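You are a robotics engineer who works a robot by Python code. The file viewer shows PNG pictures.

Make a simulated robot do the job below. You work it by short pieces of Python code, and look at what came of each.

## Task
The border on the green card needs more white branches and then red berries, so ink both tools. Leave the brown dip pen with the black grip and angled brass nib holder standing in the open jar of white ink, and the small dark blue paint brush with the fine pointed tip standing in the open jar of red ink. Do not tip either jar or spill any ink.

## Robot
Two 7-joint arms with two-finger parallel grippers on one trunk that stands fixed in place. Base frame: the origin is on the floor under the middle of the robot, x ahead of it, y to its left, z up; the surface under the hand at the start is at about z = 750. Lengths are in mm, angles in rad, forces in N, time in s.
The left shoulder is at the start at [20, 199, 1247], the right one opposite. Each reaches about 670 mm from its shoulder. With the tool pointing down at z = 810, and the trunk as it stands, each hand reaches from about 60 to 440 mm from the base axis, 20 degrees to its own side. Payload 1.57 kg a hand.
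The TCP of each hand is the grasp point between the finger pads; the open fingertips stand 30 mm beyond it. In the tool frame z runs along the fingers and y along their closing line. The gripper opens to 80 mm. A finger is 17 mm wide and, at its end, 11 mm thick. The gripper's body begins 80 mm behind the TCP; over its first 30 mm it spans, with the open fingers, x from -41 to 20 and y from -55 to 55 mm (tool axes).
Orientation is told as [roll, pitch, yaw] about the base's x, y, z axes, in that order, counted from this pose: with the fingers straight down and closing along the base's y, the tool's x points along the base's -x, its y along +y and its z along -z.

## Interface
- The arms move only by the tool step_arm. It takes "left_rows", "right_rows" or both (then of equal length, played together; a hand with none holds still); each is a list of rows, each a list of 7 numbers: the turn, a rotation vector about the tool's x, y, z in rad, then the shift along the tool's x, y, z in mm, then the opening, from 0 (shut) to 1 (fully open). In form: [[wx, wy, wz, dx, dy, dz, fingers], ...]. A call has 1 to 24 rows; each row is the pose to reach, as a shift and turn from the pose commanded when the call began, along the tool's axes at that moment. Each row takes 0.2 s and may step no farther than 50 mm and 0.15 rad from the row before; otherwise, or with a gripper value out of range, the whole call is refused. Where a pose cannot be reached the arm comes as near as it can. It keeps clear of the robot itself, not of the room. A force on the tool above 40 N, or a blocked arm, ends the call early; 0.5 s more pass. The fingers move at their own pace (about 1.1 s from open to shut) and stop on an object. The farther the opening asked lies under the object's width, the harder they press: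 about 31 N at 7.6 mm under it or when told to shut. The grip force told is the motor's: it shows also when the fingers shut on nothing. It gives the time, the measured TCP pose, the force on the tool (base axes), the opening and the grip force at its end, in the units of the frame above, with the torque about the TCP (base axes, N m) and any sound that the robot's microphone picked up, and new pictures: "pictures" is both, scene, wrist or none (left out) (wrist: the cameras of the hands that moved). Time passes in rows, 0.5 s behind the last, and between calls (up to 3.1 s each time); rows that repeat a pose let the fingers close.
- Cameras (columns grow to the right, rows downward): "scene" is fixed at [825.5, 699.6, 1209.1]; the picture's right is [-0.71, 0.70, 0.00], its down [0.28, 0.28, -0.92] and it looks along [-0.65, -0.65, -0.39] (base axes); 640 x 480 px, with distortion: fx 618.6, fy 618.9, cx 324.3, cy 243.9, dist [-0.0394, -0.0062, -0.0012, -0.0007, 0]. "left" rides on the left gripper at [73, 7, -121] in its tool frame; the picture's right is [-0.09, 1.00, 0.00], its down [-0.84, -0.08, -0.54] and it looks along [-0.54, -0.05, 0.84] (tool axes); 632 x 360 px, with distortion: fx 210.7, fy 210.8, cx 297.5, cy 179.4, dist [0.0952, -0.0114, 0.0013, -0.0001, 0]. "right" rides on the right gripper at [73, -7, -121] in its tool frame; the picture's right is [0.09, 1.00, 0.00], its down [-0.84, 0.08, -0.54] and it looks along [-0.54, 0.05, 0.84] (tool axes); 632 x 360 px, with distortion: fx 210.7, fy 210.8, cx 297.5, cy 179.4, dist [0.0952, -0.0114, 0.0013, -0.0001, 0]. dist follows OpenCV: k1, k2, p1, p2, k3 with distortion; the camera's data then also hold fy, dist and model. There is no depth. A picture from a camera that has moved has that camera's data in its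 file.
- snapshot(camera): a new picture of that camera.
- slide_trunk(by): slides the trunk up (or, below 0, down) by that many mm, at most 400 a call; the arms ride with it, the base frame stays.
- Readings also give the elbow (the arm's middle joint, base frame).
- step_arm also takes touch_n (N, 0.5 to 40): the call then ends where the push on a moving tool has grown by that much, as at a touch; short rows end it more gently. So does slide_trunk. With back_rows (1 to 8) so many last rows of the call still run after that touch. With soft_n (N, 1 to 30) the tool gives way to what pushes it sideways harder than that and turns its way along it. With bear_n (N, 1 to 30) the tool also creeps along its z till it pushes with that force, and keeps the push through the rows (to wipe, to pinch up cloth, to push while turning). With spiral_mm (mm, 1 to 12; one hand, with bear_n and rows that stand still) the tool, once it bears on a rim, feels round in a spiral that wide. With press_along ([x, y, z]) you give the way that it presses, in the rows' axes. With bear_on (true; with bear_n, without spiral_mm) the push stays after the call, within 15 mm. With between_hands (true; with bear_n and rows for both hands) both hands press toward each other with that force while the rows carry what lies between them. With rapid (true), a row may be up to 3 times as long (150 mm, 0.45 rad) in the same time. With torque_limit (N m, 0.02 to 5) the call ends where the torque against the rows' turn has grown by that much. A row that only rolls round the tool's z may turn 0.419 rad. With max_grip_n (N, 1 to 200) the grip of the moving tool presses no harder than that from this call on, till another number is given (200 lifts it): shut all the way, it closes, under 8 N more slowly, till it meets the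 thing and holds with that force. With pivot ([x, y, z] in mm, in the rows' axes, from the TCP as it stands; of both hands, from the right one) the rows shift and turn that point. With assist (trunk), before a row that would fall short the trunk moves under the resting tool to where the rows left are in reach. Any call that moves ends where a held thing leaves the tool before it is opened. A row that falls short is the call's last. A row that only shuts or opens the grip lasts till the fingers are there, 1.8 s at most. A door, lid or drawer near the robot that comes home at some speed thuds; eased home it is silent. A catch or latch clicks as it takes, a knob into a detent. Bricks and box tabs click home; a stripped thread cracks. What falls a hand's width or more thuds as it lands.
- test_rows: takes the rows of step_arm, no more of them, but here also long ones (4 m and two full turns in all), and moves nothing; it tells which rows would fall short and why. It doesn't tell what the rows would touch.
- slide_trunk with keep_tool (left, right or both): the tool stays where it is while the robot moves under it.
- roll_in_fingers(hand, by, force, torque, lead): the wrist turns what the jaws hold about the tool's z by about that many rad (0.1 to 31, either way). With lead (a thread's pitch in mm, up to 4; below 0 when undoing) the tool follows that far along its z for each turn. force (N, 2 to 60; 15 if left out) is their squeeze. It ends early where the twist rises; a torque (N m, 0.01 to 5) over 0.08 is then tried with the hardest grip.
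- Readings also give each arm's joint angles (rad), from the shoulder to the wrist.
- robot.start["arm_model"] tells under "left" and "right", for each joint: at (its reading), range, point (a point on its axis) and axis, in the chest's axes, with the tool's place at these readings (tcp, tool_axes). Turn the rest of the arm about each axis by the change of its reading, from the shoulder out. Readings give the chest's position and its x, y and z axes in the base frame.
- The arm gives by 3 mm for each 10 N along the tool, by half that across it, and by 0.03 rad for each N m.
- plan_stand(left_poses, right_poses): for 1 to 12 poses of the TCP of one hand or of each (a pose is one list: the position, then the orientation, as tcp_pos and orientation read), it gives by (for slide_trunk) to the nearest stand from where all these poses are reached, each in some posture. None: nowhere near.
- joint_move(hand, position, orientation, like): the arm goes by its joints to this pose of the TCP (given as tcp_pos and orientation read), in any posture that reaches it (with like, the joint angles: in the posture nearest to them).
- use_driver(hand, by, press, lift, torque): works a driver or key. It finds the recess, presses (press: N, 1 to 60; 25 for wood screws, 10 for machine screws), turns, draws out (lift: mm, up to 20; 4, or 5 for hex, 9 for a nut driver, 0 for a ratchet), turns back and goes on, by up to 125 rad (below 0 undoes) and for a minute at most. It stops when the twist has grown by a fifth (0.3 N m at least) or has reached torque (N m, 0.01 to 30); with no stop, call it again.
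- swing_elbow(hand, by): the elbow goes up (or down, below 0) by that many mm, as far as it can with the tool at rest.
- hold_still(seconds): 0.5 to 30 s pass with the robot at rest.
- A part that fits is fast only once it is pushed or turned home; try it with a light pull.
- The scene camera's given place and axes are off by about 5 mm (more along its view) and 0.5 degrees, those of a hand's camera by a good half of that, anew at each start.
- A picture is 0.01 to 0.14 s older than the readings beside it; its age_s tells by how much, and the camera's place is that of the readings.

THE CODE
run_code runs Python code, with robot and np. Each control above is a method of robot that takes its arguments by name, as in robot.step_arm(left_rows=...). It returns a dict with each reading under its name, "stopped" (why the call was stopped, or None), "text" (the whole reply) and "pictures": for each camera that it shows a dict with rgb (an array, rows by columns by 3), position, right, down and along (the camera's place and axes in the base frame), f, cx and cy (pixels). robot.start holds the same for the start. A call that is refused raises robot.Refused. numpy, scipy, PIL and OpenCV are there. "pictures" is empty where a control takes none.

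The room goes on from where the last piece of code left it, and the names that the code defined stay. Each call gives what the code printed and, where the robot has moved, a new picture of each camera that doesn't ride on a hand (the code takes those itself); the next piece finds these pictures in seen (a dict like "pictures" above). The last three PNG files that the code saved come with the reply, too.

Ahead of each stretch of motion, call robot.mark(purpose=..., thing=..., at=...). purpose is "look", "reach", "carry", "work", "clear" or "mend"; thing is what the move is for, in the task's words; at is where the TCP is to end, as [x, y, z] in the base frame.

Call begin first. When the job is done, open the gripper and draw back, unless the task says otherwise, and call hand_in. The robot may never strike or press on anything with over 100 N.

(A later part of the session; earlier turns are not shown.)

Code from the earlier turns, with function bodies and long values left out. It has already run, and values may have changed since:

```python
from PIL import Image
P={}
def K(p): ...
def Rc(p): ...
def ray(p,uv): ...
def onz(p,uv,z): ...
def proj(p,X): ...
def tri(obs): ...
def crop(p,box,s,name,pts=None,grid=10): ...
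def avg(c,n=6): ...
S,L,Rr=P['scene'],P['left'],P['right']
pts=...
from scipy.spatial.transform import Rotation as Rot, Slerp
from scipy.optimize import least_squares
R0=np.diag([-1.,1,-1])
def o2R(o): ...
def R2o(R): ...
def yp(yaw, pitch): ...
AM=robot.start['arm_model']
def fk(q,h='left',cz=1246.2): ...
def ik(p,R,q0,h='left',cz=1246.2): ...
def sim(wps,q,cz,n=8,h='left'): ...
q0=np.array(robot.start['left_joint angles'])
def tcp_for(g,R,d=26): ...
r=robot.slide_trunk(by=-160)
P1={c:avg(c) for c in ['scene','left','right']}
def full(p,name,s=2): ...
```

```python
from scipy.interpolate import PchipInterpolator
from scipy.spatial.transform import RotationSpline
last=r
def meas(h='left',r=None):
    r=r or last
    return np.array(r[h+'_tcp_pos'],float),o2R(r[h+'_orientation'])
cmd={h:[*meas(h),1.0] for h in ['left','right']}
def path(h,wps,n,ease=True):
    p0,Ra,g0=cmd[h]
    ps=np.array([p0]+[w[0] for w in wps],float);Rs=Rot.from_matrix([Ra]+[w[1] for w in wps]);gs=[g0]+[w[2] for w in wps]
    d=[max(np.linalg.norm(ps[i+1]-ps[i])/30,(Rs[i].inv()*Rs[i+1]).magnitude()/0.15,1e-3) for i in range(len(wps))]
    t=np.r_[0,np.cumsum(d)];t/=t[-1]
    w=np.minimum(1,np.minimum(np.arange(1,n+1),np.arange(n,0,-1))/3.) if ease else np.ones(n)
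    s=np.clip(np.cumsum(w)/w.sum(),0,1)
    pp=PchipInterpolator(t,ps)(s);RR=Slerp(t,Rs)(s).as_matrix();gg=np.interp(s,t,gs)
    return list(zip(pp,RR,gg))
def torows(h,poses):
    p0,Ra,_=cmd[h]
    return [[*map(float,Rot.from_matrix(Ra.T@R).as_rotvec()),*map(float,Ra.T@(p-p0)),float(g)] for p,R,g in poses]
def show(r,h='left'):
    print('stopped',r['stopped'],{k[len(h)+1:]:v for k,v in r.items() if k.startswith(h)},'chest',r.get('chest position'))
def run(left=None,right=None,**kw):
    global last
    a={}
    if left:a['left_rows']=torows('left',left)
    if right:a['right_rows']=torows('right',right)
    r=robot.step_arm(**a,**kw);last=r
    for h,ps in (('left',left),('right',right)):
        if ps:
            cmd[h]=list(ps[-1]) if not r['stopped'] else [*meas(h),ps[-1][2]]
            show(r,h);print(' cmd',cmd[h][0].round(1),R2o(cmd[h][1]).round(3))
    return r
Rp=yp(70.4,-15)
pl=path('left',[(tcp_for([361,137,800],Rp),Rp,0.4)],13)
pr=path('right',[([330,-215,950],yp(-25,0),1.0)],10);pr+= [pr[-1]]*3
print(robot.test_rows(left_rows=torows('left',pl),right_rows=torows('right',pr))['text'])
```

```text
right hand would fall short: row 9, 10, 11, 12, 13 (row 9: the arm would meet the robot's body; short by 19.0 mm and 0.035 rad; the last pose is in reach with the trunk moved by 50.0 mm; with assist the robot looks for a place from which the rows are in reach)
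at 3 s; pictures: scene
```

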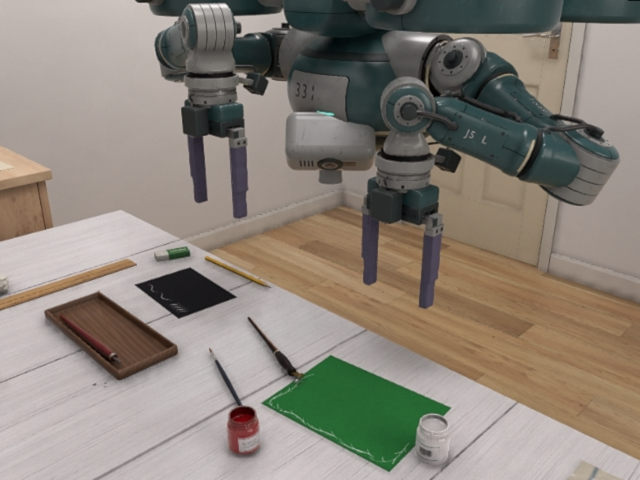

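```python
for tg,yw in [([350,-180,920],0),([350,-200,900],0),([380,-200,930],0),([350,-160,948],0)]:
    pr=path('right',[(tg,yp(yw,0),1.0)],10);pr+= [pr[-1]]*3
    print(tg,robot.test_rows(left_rows=torows('left',pl),right_rows=torows('right',pr))['text'])
```

```text
[350, -180, 920] every row is in reach
[350, -200, 900] every row is in reach
[380, -200, 930] every row is in reach
[350, -160, 948] every row is in reach
at 3 s; pictures: scene
```

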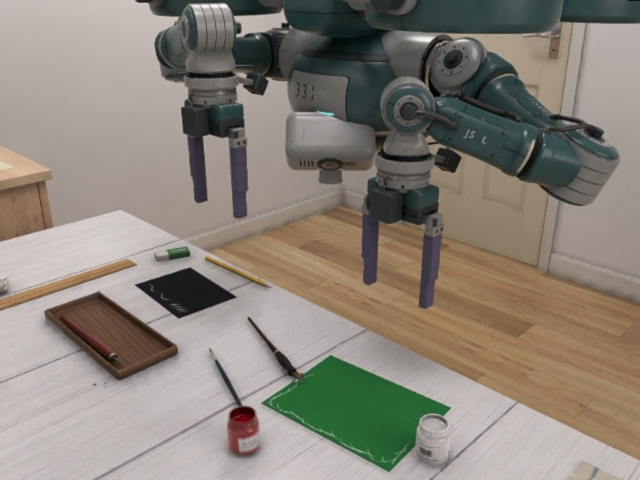

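```python
pr=path('right',[([350,-180,920],yp(0,0),1.0)],10);pr+= [pr[-1]]*3
robot.mark(purpose='reach',thing='brown dip pen',at=list(map(float,pl[-1][0])))
r=run(pl,pr)
P2={c:avg(c) for c in ['scene','left','right']};r2=r
full(P2['left'],'a.png');crop(P2['left'],(230,100,370,270),7,'b.png')
```

```text
stopped None {'tcp_pos': [360.5, 131.5, 823.4], 'orientation': [0.002, -0.259, 1.23], 'ft_force': [0.5, -0.2, -0.4], 'torque': [-0.02, 0.01, -0.01], 'finger_gap': 32.0, 'gripper_force': 0.0, 'joint angles': [1.262, 0.443, -1.405, 1.672, 1.126, -1.824, 2.403], 'elbow': [237.4, 279.1, 1019.4], "joints allow a turn about the tool's z of": [5.411, -0.698]} chest [0.3, 0.9, 1085.5]
 cmd [358.7 130.7 825.1] [ 0.    -0.262  1.229]
stopped None {'tcp_pos': [350.0, -181.2, 918.9], 'orientation': [-0.001, -0.001, 0.0], 'ft_force': [-0.1, 0.3, 0.3], 'torque': [-0.01, 0.02, -0.03], 'finger_gap': 79.9, 'gripper_force': 0.1, 'joint angles': [1.578, 0.777, -1.403, 1.765, -1.532, 1.738, -2.15], 'elbow': [209.1, -351.3, 1088.6], "joints allow a turn about the tool's z of": [5.061, -0.698]} chest [0.3, 0.9, 1085.5]
 cmd [ 350. -180.  920.] [-0.  0.  0.]
at 6 s; pictures: scene, a.png, b.png
```

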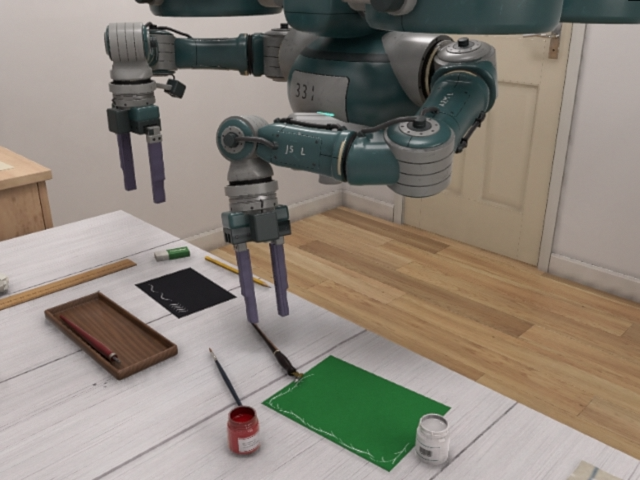

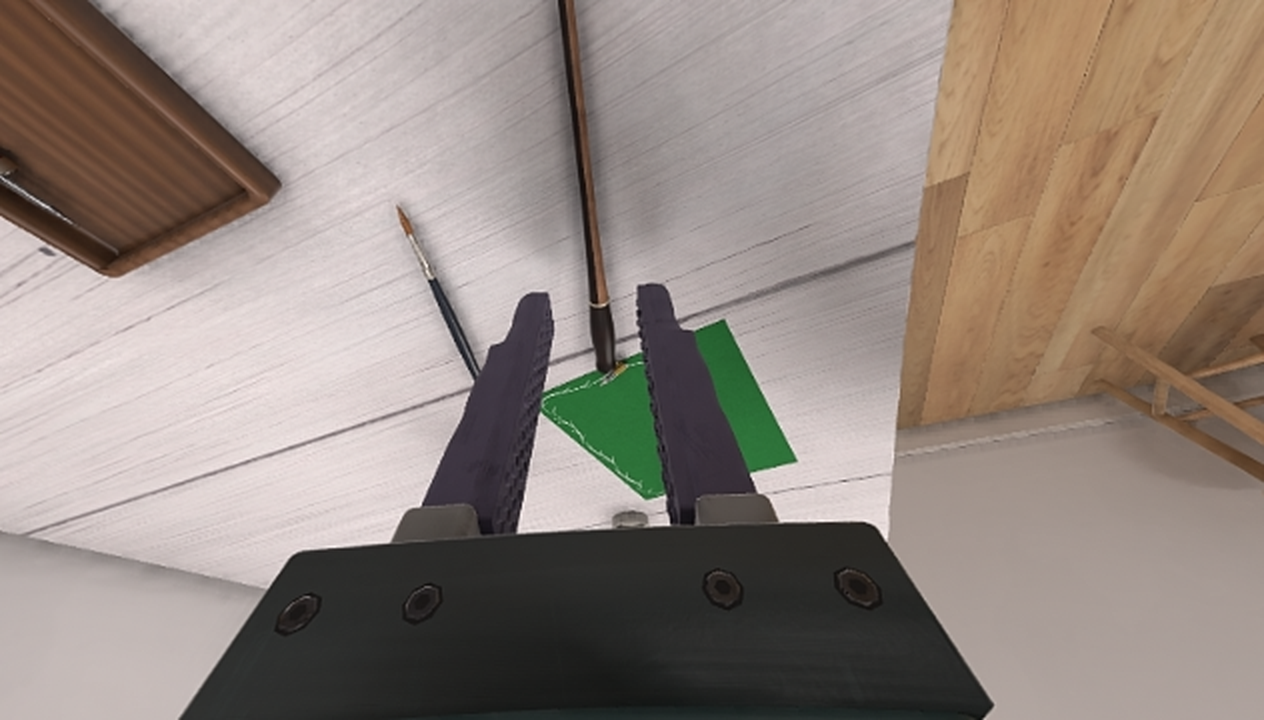

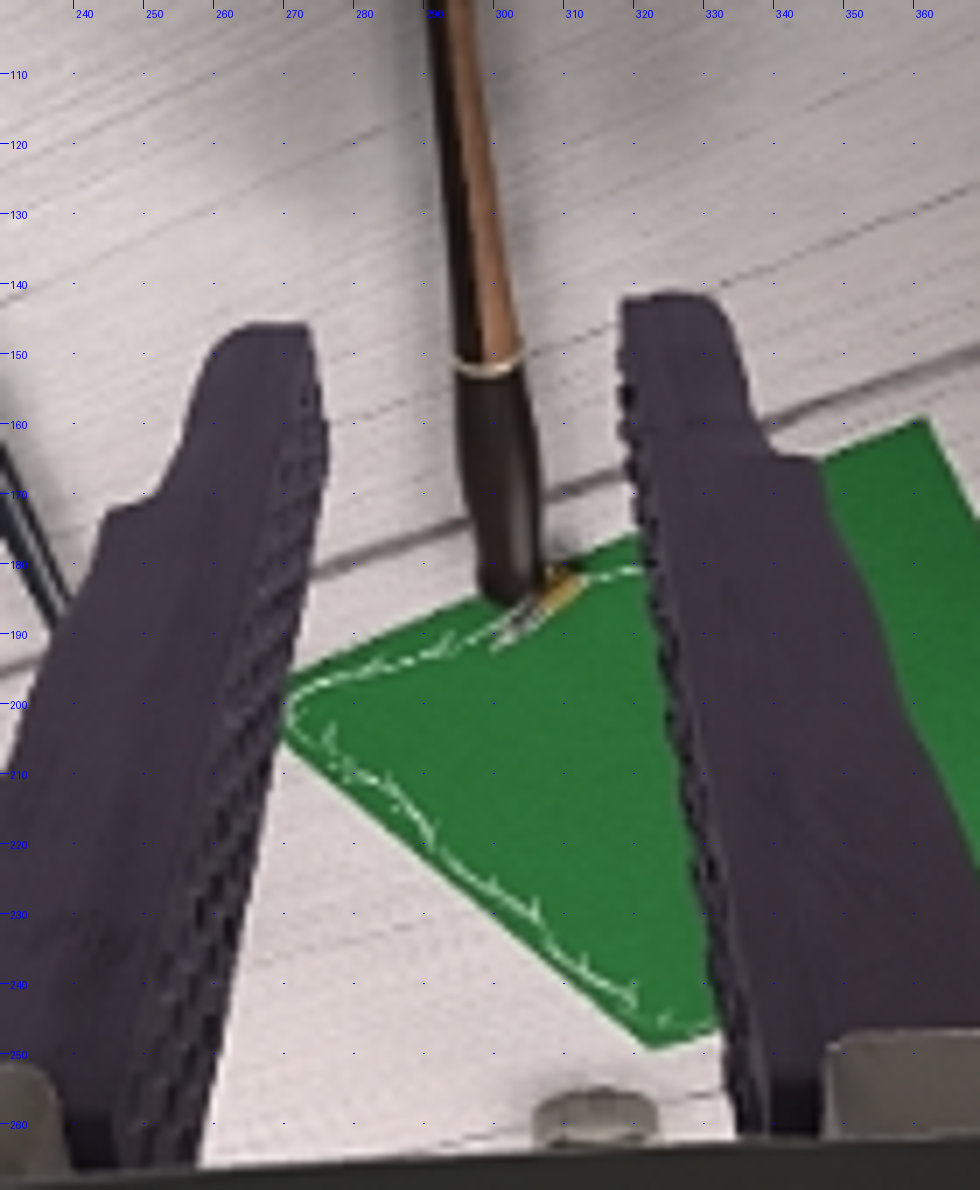

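```python
from scipy.ndimage import map_coordinates
card0={'cardA':[316,212,750],'cardB':[449,227,750],'cardD':[428,406,750],'cardC':[296,392,750]}
def card_obs(p,c0=card0,rng=9):
    rgb=p['rgb'].astype(float);R_,G_,B_=rgb[...,0],rgb[...,1],rgb[...,2]
    ks=list(c0);lines={}
    for i in range(4):
        a=np.array(c0[ks[i]],float);b=np.array(c0[ks[(i+1)%4]],float);cen=np.mean(list(c0.values()),0);E=[]
        for s in np.linspace(.03,.97,90):
            X=a+(b-a)*s;u=proj(p,X)[0];tn=proj(p,X+(b-a)*.01)[0]-u;tn/=np.linalg.norm(tn);n=np.array([-tn[1],tn[0]])
            if n@(proj(p,cen)[0]-u)>0:n=-n
            ts=np.arange(-rng-3,rng+3,.25);uv=u+ts[:,None]*n
            if uv.min()<1 or uv[:,0].max()>rgb.shape[1]-2 or uv[:,1].max()>rgb.shape[0]-2: continue
            rr,gg=[map_coordinates(C,[uv[:,1],uv[:,0]],order=1) for C in (R_,G_)]
            gr=np.where((gg-rr>40)&(rr<70))[0]
            if not len(gr):continue
            j=gr[-1]
            if j+14>=len(ts) or j<4 or rr[j+9:j+14].min()<150: continue
            mid=(rr[j-3:j+1].min()+rr[j+12])/2;k=j+np.argmax(rr[j:]>mid)
            E.append(u+n*(ts[k-1]+.25*(mid-rr[k-1])/(rr[k]-rr[k-1])))
        if len(E)<15: continue
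        D=np.array([ray(p,e)[1] for e in E]);m=np.ones(len(D),bool)
        for it in range(4):
            l=np.linalg.svd(D[m])[2][-1];e=np.abs(D@l)*p['f'];m=e<max(.3,2.5*np.median(e))
        lines[i]=l
    out={}
    for i in range(4):
        if i in lines and (i-1)%4 in lines:
            d=np.cross(lines[i],lines[(i-1)%4]);d*=np.sign(d@p['along']);out[ks[i]]=proj(p,p['position']+d*300)[0]
    return out
views=[]
def addview(c,p,extra={},card=True):
    o=card_obs(p) if card else {};print(c,{k:v.round(1) for k,v in o.items()});o.update(extra);views.append((c,p,o))
for c in ['scene','left','right']:
    addview(c,P[c],{k:uv for k,v in pts.items() if not k.startswith('card') for p,uv in v if p is P[c]})
addview('left',P1['left']);addview('right',P1['right']);addview('left',P2['left'],{'pen_ring':(299.2,150.5)});addview('right',P2['right'])
crop(P1['right'],(390,110,620,235),6,'a.png');crop(P2['left'],(180,90,260,200),9,'b.png');crop(P2['scene'],(225,260,310,335),11,'c.png')
```

```text
scene {'cardA': array([330.2, 354.7]), 'cardB': array([260.8, 402.9]), 'cardD': array([389. , 471.6]), 'cardC': array([450.9, 407.3])}
left {'cardA': array([269.3, 125.5]), 'cardB': array([285.2, 182.5]), 'cardD': array([366.3, 169.2]), 'cardC': array([365.1, 105.9])}
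right {'cardA': array([391.7,  73.1]), 'cardB': array([377.5, 137.5]), 'cardD': array([459.5, 134.7]), 'cardC': array([490.6,  66.8])}
left {'cardA': array([255.2, 165.7]), 'cardB': array([279.9, 236.6]), 'cardD': array([395.4, 221.9]), 'cardC': array([400.2, 139.7])}
right {'cardA': array([434.6,  88.3]), 'cardB': array([406.7, 172.6]), 'cardD': array([524.2, 170.5]), 'cardC': array([588.5,  78.9])}
left {'cardA': array([361.6, 159. ]), 'cardB': array([261.9, 199.1]), 'cardD': array([322.3, 249.5]), 'cardC': array([398.5, 230.3])}
right {}
at 6 s; pictures: a.png, b.png, c.png
```

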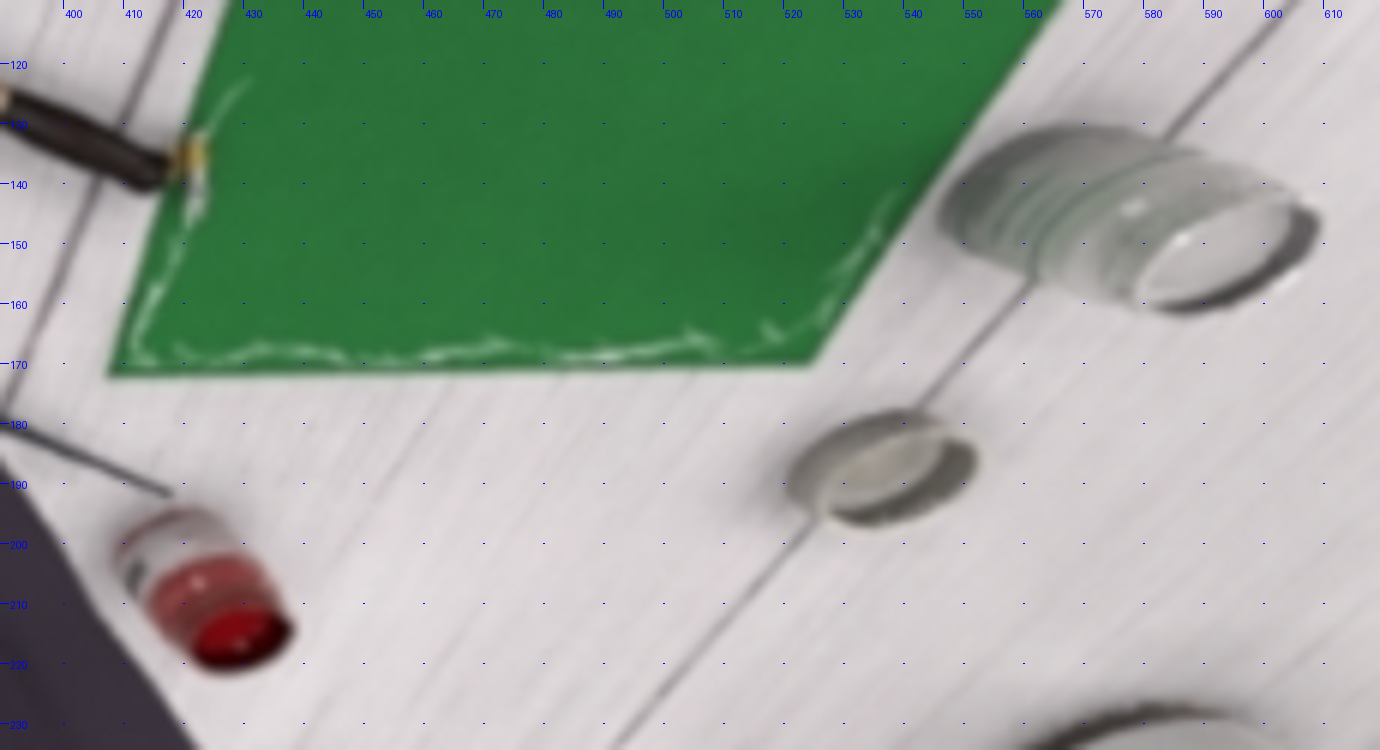

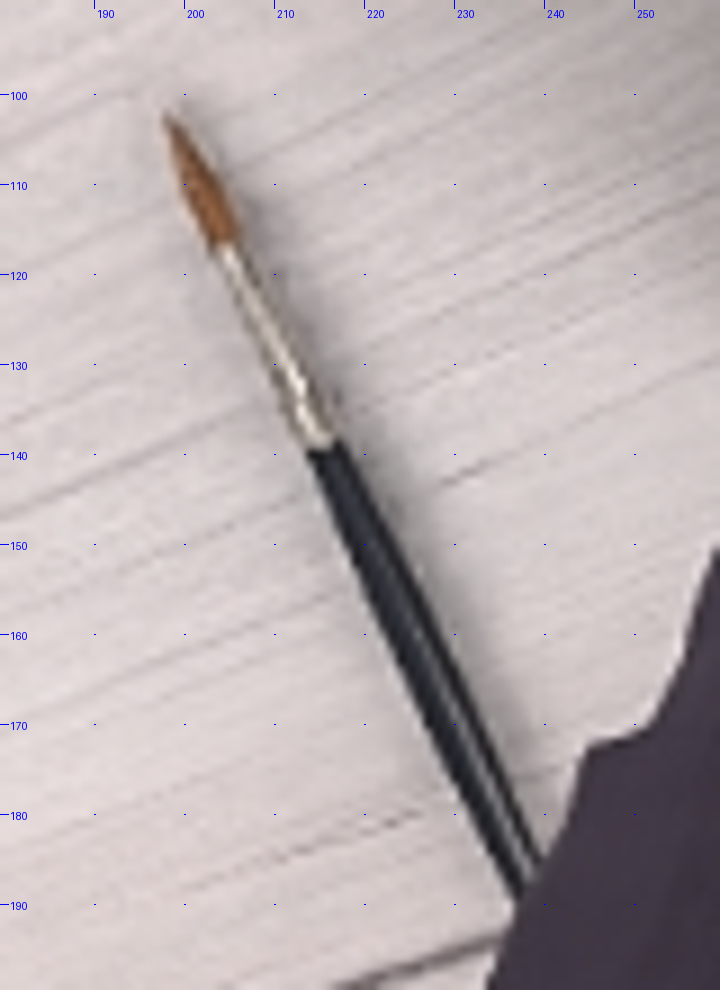

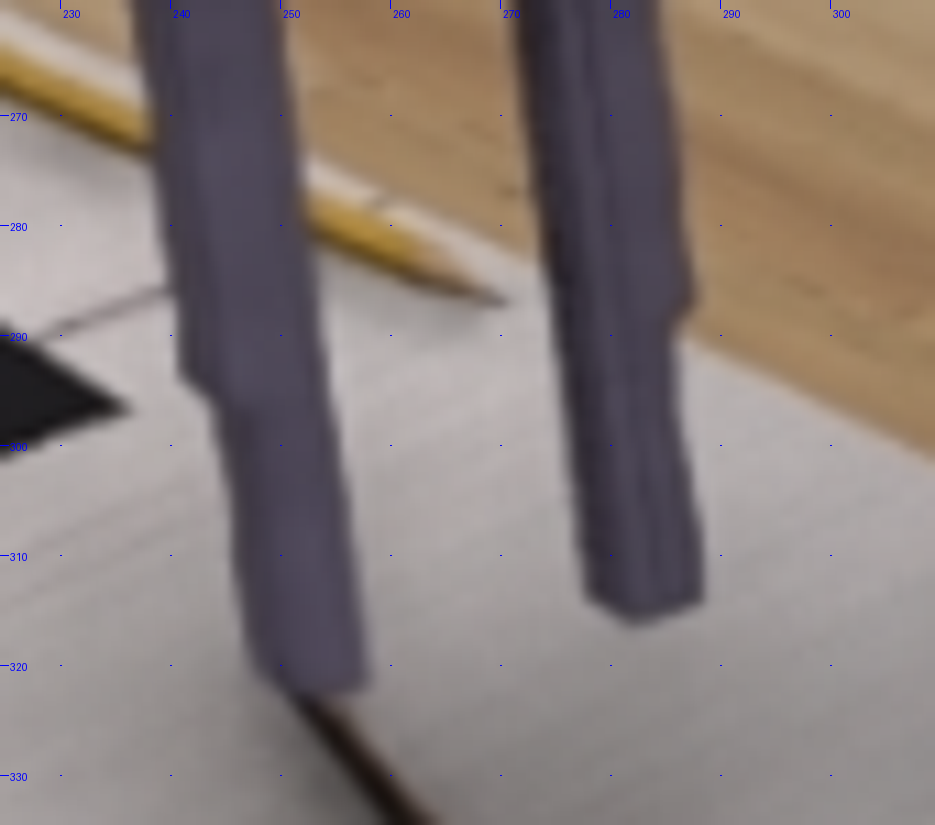

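```python
views=views[:6]
views[4][2].update({'red_top':(429.8,216),'white_top':(593.3,152),'brush_tail':(418,191.7),'pen_tail':(321,94),'pen_ring':(389.5,126.7)})
views[5][2].update({'brush_tip':(197.7,101.7),'brush_fer':(215.6,138.5)})
# tool-fixed features seen by the left camera: inner front corners of finger tips
toolobs=[([8.5,-16,30],(273.6,145.7)),([8.5,16,30],(317.8,141.9)),([8.5,-40,30],(242.2,148.3)),([8.5,40,30],(350.5,139.5))]
Tp,TR=meas('left',r2)
def corr(p,x):
    q=dict(p);R=Rc(p);U,_,V=np.linalg.svd(R);R=U@V;q['position']=p['position']+R@x[:3];R=R@Rot.from_rotvec(x[3:]).as_matrix()
    q['right'],q['down'],q['along']=R.T;return q
CI={'scene':0,'left':1,'right':2}
def BA(extra=None,verbose=True):
    global CAL,PT,VN
    names=sorted({k for v in views for k in v[2]})
    X0=np.array([tri([(v[1],v[2][k]) for v in views if k in v[2]])[0] for k in names]);nv=len(views)
    def un(x): return x[:18].reshape(3,6),x[18:18+6*nv].reshape(nv,6),dict(zip(names,x[18+6*nv:].reshape(-1,3)))
    def f(x,pr=False):
        C,V,X=un(x);res=[C[0]/[4,4,7,.008,.008,.008],C[1]/[2.5,2.5,3.5,.005,.005,.005],C[2]/[2.5,2.5,3.5,.005,.005,.005]]
        for (c,p,o),v in zip(views,V):
            res.append(v/np.array([.6,.6,.6,.002,.002,.002]));q=corr(p,C[CI[c]]+v*(c!='scene'))
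            if not o: continue
            e=proj(q,[X[k] for k in o])-np.array(list(o.values()));w=np.array([.4 if k.startswith('card') else .7 for k in o])
            res.append((e/w[:,None]).ravel())
            if pr:print(c,dict(zip(o,e.round(1).tolist())))
        q=corr(P2['left'],C[1]);e=proj(q,[Tp+TR@a for a,b in toolobs])-[b for a,b in toolobs];res.append((e/[.7,2]).ravel())
        if pr:print('tool',e.round(1).tolist())
        z=np.array([X[k][2] for k in card0]);res.append((z-z.mean())/.15)
        if extra:res.append(extra(C,X))
        return np.concatenate(res)
    s=least_squares(f,np.r_[np.zeros(18+6*nv),X0.ravel()],x_scale='jac',loss='soft_l1',f_scale=1.5)
    CAL,VN,PT=un(s.x)
    if verbose:f(s.x,True)
    print(CAL.round(4));print({k:v.round(1).tolist() for k,v in PT.items()})
np.set_printoptions(suppress=True,linewidth=160)
BA()
def cam(c,p): return corr(p,CAL[CI[c]])
q=cam('left',P2['left'])
for uv,z in [((283,0),753),((293.7,100),754.5),((299.2,150.5),755),((302,183),756),((299.5,192.5),753),((312.5,182),755)]: print(uv,onz(q,uv,z).round(1))
```

```text
scene {'cardA': [-0.1, -0.2], 'cardB': [-0.3, 0.2], 'cardD': [-0.2, 0.2], 'cardC': [-0.1, -0.1], 'pen_tail': [-0.1, 0.1], 'pen_ring': [0.9, -0.1], 'pen_end': [0.2, 0.0], 'brush_tip': [-0.1, -0.0], 'brush_fer': [0.8, 0.1], 'red_top': [0.2, -0.0], 'white_top': [0.6, -0.1]}
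left {'cardA': [0.0, 0.1], 'cardB': [-0.0, -0.0], 'cardD': [0.1, -0.3], 'cardC': [0.0, -0.0], 'pen_tail': [-0.2, 0.3], 'pen_ring': [0.2, 0.7], 'pen_end': [-0.0, 0.2], 'brush_tail': [0.1, -0.1], 'red_top': [-0.0, 0.2], 'white_top': [-0.3, 0.6]}
right {'cardA': [-0.2, -0.1], 'cardB': [-0.0, 0.1], 'cardD': [-0.0, 0.0], 'cardC': [0.0, -0.2], 'pen_tail': [0.1, 0.1], 'pen_ring': [-0.0, 0.4], 'pen_end': [-0.2, 0.0], 'brush_tip': [0.3, 0.0], 'brush_fer': [0.3, -0.0], 'brush_tail': [-0.3, -0.1], 'red_top': [0.3, 0.3], 'white_top': [-0.1, 0.3]}
left {'cardA': [0.0, 0.2], 'cardB': [-0.1, -0.0], 'cardD': [-0.0, -0.4], 'cardC': [0.1, 0.1]}
right {'cardA': [0.2, 0.1], 'cardB': [0.1, 0.0], 'cardD': [0.1, 0.1], 'cardC': [-0.0, 0.0], 'red_top': [-0.4, -0.2], 'white_top': [-0.1, -0.3], 'brush_tail': [0.1, 0.1], 'pen_tail': [0.2, -0.3], 'pen_ring': [-0.5, -0.1]}
left {'cardA': [0.2, 0.1], 'cardB': [0.4, -0.0], 'cardD': [-0.1, -0.1], 'cardC': [-0.1, 0.1], 'pen_ring': [0.1, -0.1], 'brush_tip': [-0.0, -0.1], 'brush_fer': [-0.6, -0.1]}
tool [[0.5, -0.7], [-0.6, -0.2], [-0.1, -1.0], [-0.2, -0.6]]
[[ 1.2463  2.1866 -3.9223  0.0019  0.0103 -0.0024]
 [ 0.2049 -2.1539  5.7851 -0.0001  0.0004 -0.0062]
 [ 0.7679  0.4729  0.5571 -0.0018 -0.0005 -0.0002]]
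{'brush_fer': [438.4, 122.9, 751.5], 'brush_tail': [489.5, 262.7, 747.0], 'brush_tip': [426.9, 89.2, 750.8], 'cardA': [317.4, 213.3, 746.8], 'cardB': [451.5, 228.0, 746.8], 'cardC': [297.1, 393.1, 746.8], 'cardD': [431.1, 408.2, 746.9], 'pen_end': [387.6, 213.3, 752.7], 'pen_ring': [371.4, 167.1, 754.5], 'pen_tail': [334.7, 59.1, 748.6], 'red_top': [510.2, 270.1, 787.6], 'white_top': [377.2, 422.4, 786.7]}
(283, 0) [336.2  62.3 753. ]
(293.7, 100) [355.3 117.9 754.5]
(299.2, 150.5) [372.2 167.1 755. ]
(302, 183) [388.6 212.  756. ]
(299.5, 192.5) [399.7 230.2 753. ]
(312.5, 182) [377.3 216.7 755. ]
at 6 s; pictures: none, as the robot has not moved
```

```python
cmd['left'][0]=cmd['left'][0]+[0.9,0.5,-1.7]
Rp=yp(71.0,-15)
g=tcp_for([361.7,137.5,755],Rp)
zs=[819,814,809,804,799,794,790,787,785,783.5,782.3,781.2,780.2,779.2,778.2,777.2,776.2,775.2]
ps=[(np.array([g[0],g[1],z]),Rp,max(0.28,0.4-0.02*(i+1))) for i,z in enumerate(zs)]
robot.mark(purpose='reach',thing='brown dip pen',at=[float(g[0]),float(g[1]),780.0])
r=run(ps,touch_n=3);print(r['text'])
P3={c:avg(c,4) for c in ['scene','left']};r3=r
full(P3['left'],'a.png');crop(P3['scene'],(225,295,320,390),10,'b.png')
```

```text
stopped stopped in row 15 (left hand): the force on the tool changed by as much as was asked; the commanded pose now lies on the row's line, as far along as the tool got {'tcp_pos': [358.3, 131.4, 781.5], 'orientation': [0.0, -0.262, 1.241], 'ft_force': [0.5, -0.7, 1.0], 'torque': [-0.01, 0.02, 0.03], 'finger_gap': 22.2, 'gripper_force': 0.2, 'joint angles': [1.175, 0.422, -1.45, 1.607, 1.033, -1.73, 2.398], 'elbow': [231.1, 273.2, 999.2], "joints allow a turn about the tool's z of": [5.411, -0.873]} chest [0.2, 1.0, 1085.4]
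 cmd [358.3 131.4 781.5] [-0.    -0.262  1.241]
t: 9.2
left_tcp_pos: [358.3, 131.4, 781.5]
left_orientation: [0.0, -0.262, 1.241]
left_ft_force: [0.5, -0.7, 1.0]
left_torque: [-0.01, 0.02, 0.03]
left_finger_gap: 22.2
left_gripper_force: 0.2
left_joint angles: [1.175, 0.422, -1.45, 1.607, 1.033, -1.73, 2.398]
left_elbow: [231.1, 273.2, 999.2]
right_tcp_pos: [349.9, -181.1, 918.8]
right_orientation: [-0.001, -0.001, 0.0]
right_ft_force: [-0.4, 0.0, -0.6]
right_torque: [0.02, 0.01, 0.01]
right_finger_gap: 79.9
right_gripper_force: 0.2
right_joint angles: [1.578, 0.777, -1.403, 1.765, -1.532, 1.738, -2.15]
right_elbow: [209.1, -351.3, 1088.6]
left joints allow a turn about the tool's z of: [5.411, -0.873]
trunk travel left (down, up): [-461.0, 779.0]
chest position: [0.2, 1.0, 1085.4]
chest axes: [[1.0, 0.0, 0.0], [0.0, 1.0, 0.0], [0.0, 0.0, 1.0]]
stopped in row 15 (left hand): the force on the tool changed by as much as was asked; the commanded pose now lies on the row's line, as far along as the tool got
at 9 s; pictures: scene, a.png, b.png
```

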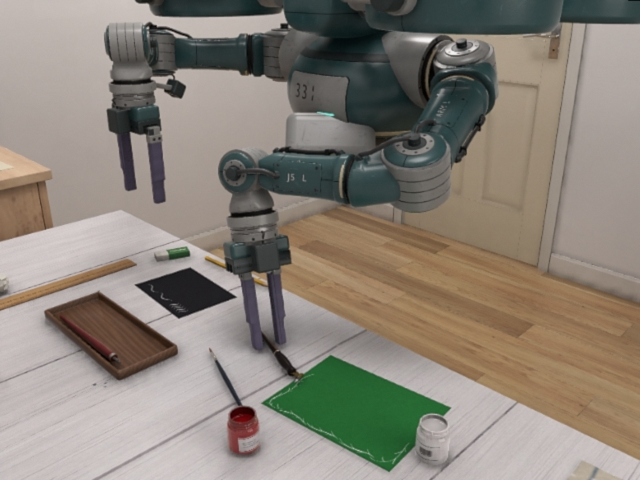

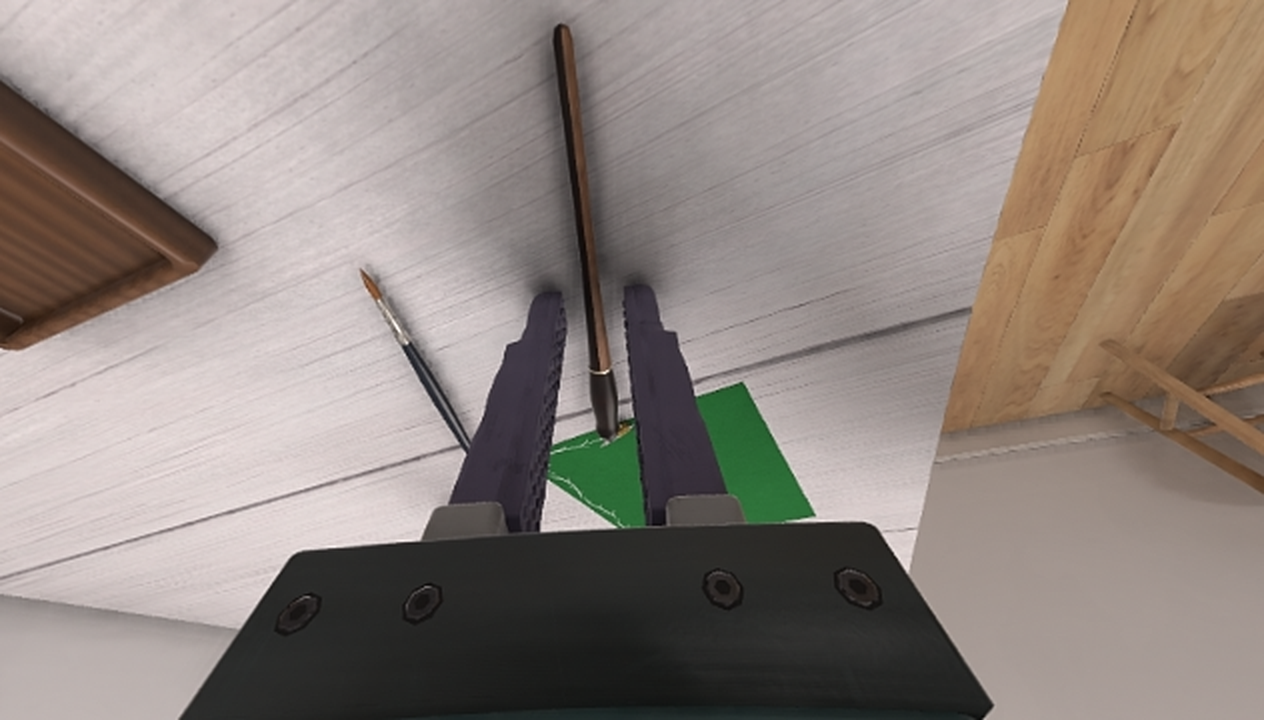

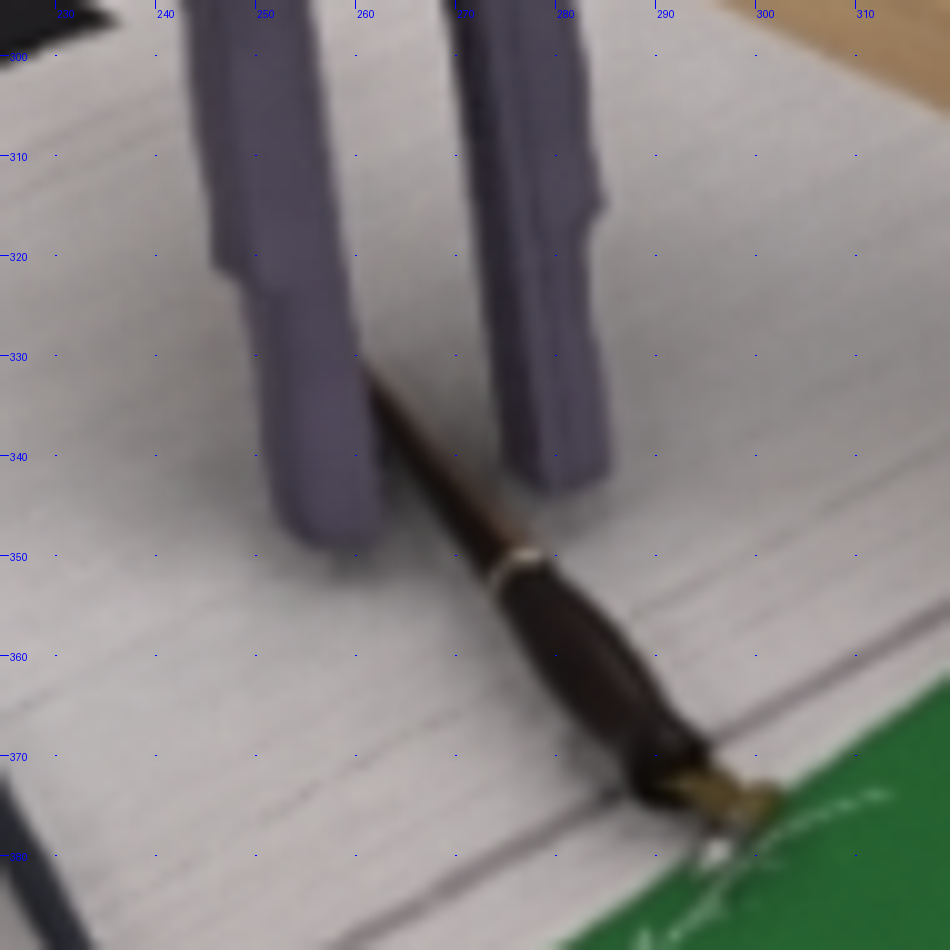

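```python
p=cmd['left'][0]+[0,0,0.4]
robot.mark(purpose='reach',thing='brown dip pen',at=list(map(float,p)))
r=run([(p,cmd['left'][1],0.0)]*3,max_grip_n=20)
P4={c:avg(c,4) for c in ['scene','left']};r4=r
full(P4['left'],'a.png');crop(P4['scene'],(225,295,320,390),10,'b.png')
addview('left',P3['left'],{'pen_tail':(280.3,12.5),'brush_tip':(179.3,132.6)})
ext=lambda C,X: np.array([(X['cardA'][2]-750.5)/0.5])
BA(ext)
```

```text
stopped None {'tcp_pos': [358.3, 131.4, 781.5], 'orientation': [0.0, -0.262, 1.241], 'ft_force': [-0.4, -0.1, -1.2], 'mean force': [0.11, 0.01, 0.53], 'torque': [0.02, 0.0, -0.03], 'finger_gap': 6.2, 'gripper_force': 26.0, 'joint angles': [1.175, 0.422, -1.45, 1.606, 1.031, -1.73, 2.398], 'elbow': [231.1, 273.2, 999.2], "joints allow a turn about the tool's z of": [5.411, -0.873]} chest [0.2, 1.0, 1085.5]
 cmd [358.3 131.4 781.9] [-0.    -0.262  1.241]
left {'cardA': array([371.1, 190.4]), 'cardB': array([257.3, 228.1])}
scene {'cardA': [-0.1, -0.2], 'cardB': [-0.5, 0.1], 'cardD': [-0.2, 0.2], 'cardC': [-0.1, -0.1], 'pen_tail': [0.0, 0.0], 'pen_ring': [0.8, -0.1], 'pen_end': [0.2, 0.0], 'brush_tip': [0.0, 0.1], 'brush_fer': [0.9, 0.1], 'red_top': [0.2, -0.0], 'white_top': [0.6, -0.1]}
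left {'cardA': [-0.1, 0.1], 'cardB': [-0.0, -0.0], 'cardD': [0.1, -0.3], 'cardC': [-0.0, -0.0], 'pen_tail': [-0.1, 0.3], 'pen_ring': [0.1, 0.6], 'pen_end': [-0.0, 0.1], 'brush_tail': [0.1, -0.1], 'red_top': [0.0, 0.2], 'white_top': [-0.3, 0.7]}
right {'cardA': [-0.2, -0.1], 'cardB': [-0.1, 0.1], 'cardD': [-0.0, 0.0], 'cardC': [-0.0, -0.2], 'pen_tail': [0.3, 0.1], 'pen_ring': [-0.1, 0.4], 'pen_end': [-0.2, 0.0], 'brush_tip': [0.3, -0.1], 'brush_fer': [0.3, -0.1], 'brush_tail': [-0.3, -0.1], 'red_top': [0.3, 0.3], 'white_top': [-0.1, 0.3]}
left {'cardA': [-0.2, 0.1], 'cardB': [-0.2, 0.0], 'cardD': [0.0, -0.3], 'cardC': [0.1, 0.1]}
right {'cardA': [0.2, 0.0], 'cardB': [0.1, 0.2], 'cardD': [0.0, 0.1], 'cardC': [0.0, -0.0], 'red_top': [-0.4, -0.2], 'white_top': [-0.1, -0.3], 'brush_tail': [0.1, 0.1], 'pen_tail': [0.4, -0.3], 'pen_ring': [-0.6, -0.1]}
left {'cardA': [0.3, 0.2], 'cardB': [0.3, 0.1], 'cardD': [-0.1, -0.1], 'cardC': [-0.1, 0.1], 'pen_ring': [0.1, -0.1], 'brush_tip': [0.1, -0.5], 'brush_fer': [-0.6, -0.1]}
left {'cardA': [-0.2, 0.1], 'cardB': [0.4, -0.0], 'pen_tail': [-0.1, -0.1], 'brush_tip': [-0.1, 0.4]}
tool [[0.8, -2.3], [-0.7, -1.8], [0.4, -2.6], [-0.6, -2.2]]
[[ 0.1153  0.8824 -1.9673  0.0034  0.0113 -0.0024]
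 [ 0.3014 -0.9693  4.4757 -0.0015 -0.0005 -0.0057]
 [ 0.8278  1.0622 -0.7384 -0.0024 -0.0006  0.0012]]
{'brush_fer': [437.9, 122.5, 754.5], 'brush_tail': [489.1, 261.8, 750.2], 'brush_tip': [426.2, 88.9, 753.5], 'cardA': [317.5, 212.7, 750.0], 'cardB': [451.3, 227.3, 750.0], 'cardC': [297.5, 392.0, 750.0], 'cardD': [431.1, 407.0, 750.1], 'pen_end': [387.4, 212.8, 755.9], 'pen_ring': [371.2, 166.7, 757.6], 'pen_tail': [334.5, 59.5, 752.1], 'red_top': [509.8, 269.3, 790.5], 'white_top': [377.4, 421.1, 789.7]}
at 11 s; pictures: scene, a.png, b.png
```

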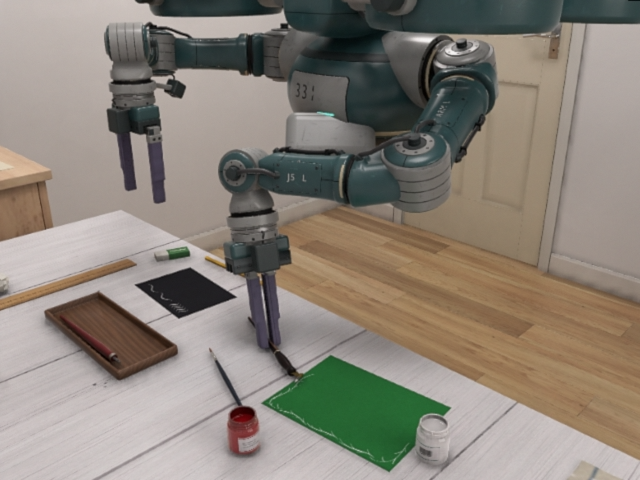

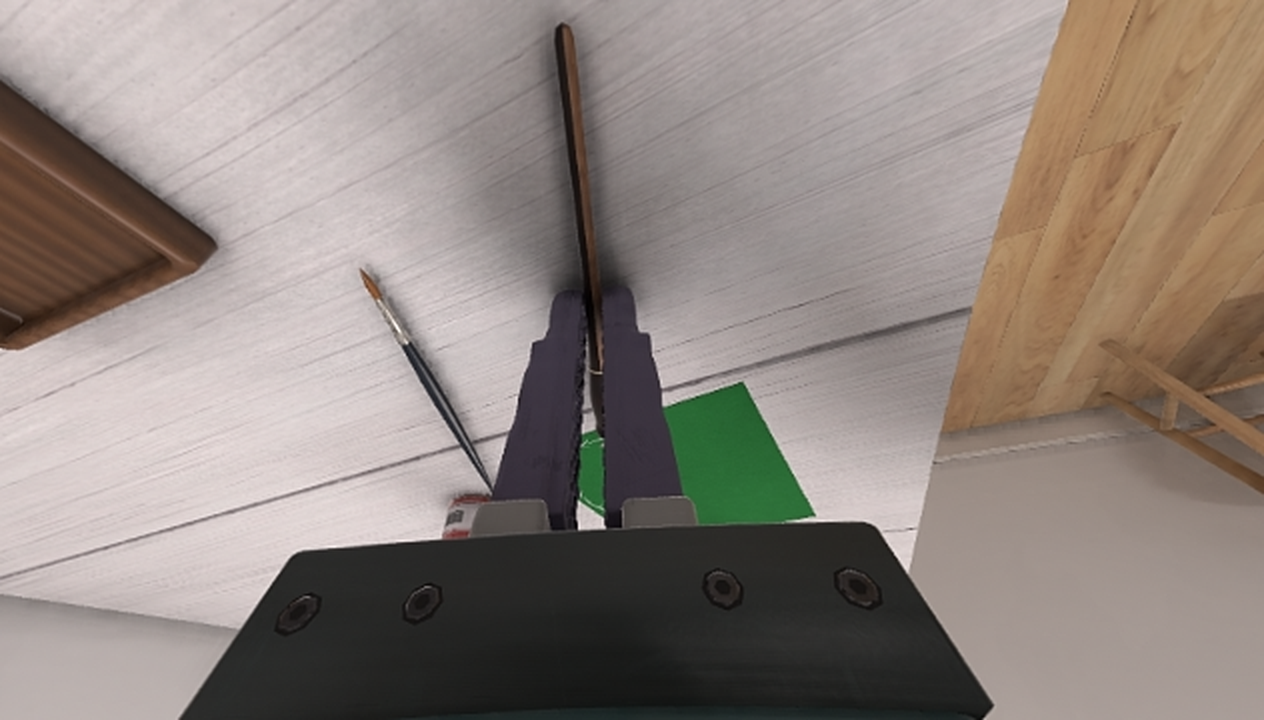

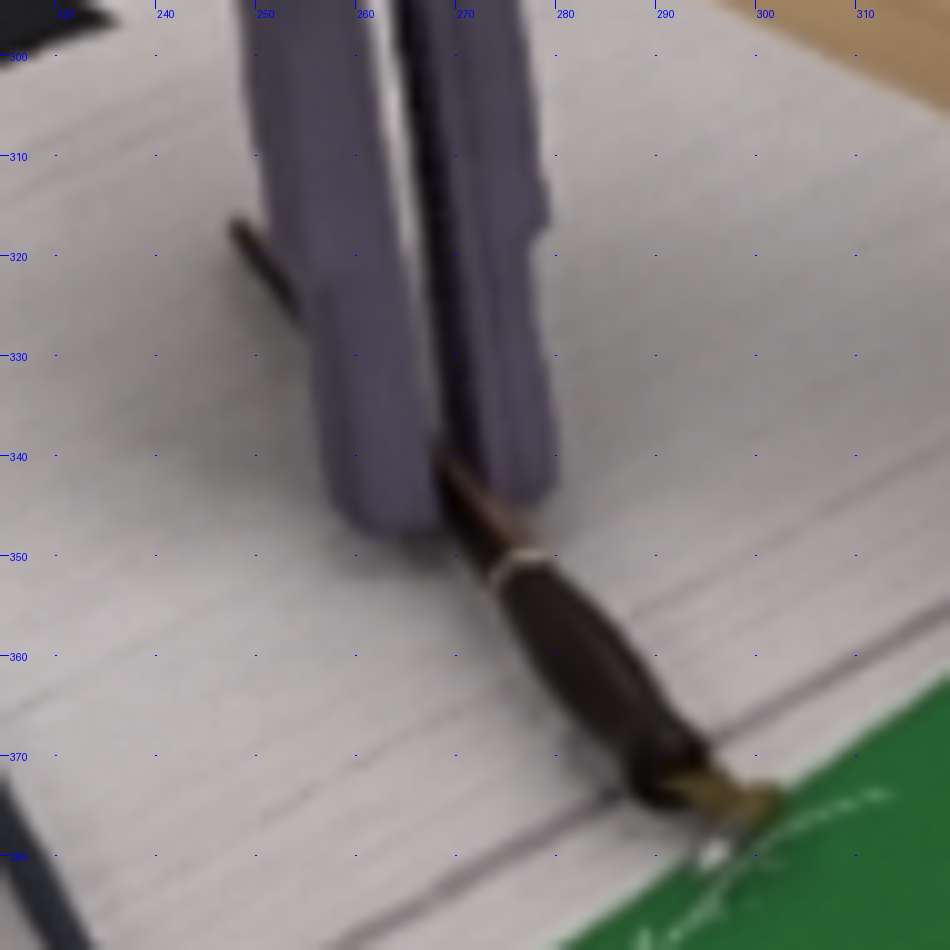

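```python
Sc=cam('scene',P['scene']);L2=cam('left',P2['left']);R1=cam('right',P1['right']);L1=cam('left',P1['left'])
tip,e=tri([(Sc,(293.3,383)),(L2,(299.3,192.5))]);print(tip,e)
heel,e=tri([(Sc,(302.3,374)),(L2,(312.5,182)),(R1,(422,132))]);print(heel,e)
Tp4,TR4=meas('left',r4)
pen={k:TR4.T@(v-Tp4) for k,v in dict(tip=tip,heel=heel,end=PT['pen_end']+[0.5,0,0.3],ring=PT['pen_ring']+[0.3,0,-2],tail=PT['pen_tail']).items()}
ax=pen['end']-pen['tail'];ax/=np.linalg.norm(ax);print(ax,np.degrees(np.arcsin(ax[2])))
for k,v in pen.items(): d=v-pen['end'];print(k,v.round(1),'along',(d@ax).round(1),(d-ax*(d@ax)).round(1))
def circ(c,r,n=36): a=np.linspace(0,2*np.pi,n,endpoint=False);return np.array(c)+r*np.c_[np.cos(a),np.sin(a),0*a]
W=PT['white_top'];Rd=PT['red_top']
for nm,J,uvs in [('white',W,[(420.3,421),(447,425),(431,414.3),(435,430.7),(424,416),(442.5,417.3),(425,428),(444,429.2)]),('red',Rd,[(229.3,414.5),(254.3,413),(242,406.3),(241.5,421.6),(233,408.8),(251,408),(233,420),(250.5,419.2)])]:
    Q=np.array([onz(Sc,uv,J[2]) for uv in uvs]);s=least_squares(lambda x:np.linalg.norm(Q[:,:2]-x[:2],axis=1)-x[2],[*J[:2],13]);print(nm,s.x.round(1),s.fun.round(1))
crop(Sc,(400,400,470,475),12,'a.png',pts=proj(Sc,np.r_[circ(W,14),circ([*W[:2],751],18.5)]))
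crop(Sc,(210,395,280,470),12,'b.png',pts=proj(Sc,np.r_[circ(Rd,13),circ([*Rd[:2],751],17)]))
crop(L1,(240,185,300,230),16,'c.png',pts=proj(L1,[tip,heel]),grid=5)
```

```text
[400.46247989 230.29566266 754.71242656] [array([ 0.2, -0.1]), array([-0.2, -0.1])]
[377.9734741  221.22045881 752.33784425] [array([-0.6,  0.1]), array([ 0.7, -0.6]), array([0.4, 0.4])]
[-0.97204222 -0.0057733   0.23473517] 13.576012502469485
tip [-96.6  -7.9  53.6] along 20.6 [ 0.5 -6.   1.9]
heel [-80.7  10.5  51.8] along 4.6 [ 0.9 12.2  3.9]
end [-77.1  -1.7  46.9] along 0.0 [0. 0. 0.]
ring [-29.6  -1.1  34.8] along -49.0 [-0.1  0.3 -0.6]
tail [80.8 -0.8  8.7] along -162.4 [ 0.  0. -0.]
white [377.1 420.5  13.6] [ 0.3  0.2 -0.3 -0.6  0.  -0.1  0.1  0.3]
red [510.  269.4  13. ] [ 0.1  0.  -0.4 -0.3  0.3  0.  -0.1  0.3]
at 11 s; pictures: a.png, b.png, c.png
```

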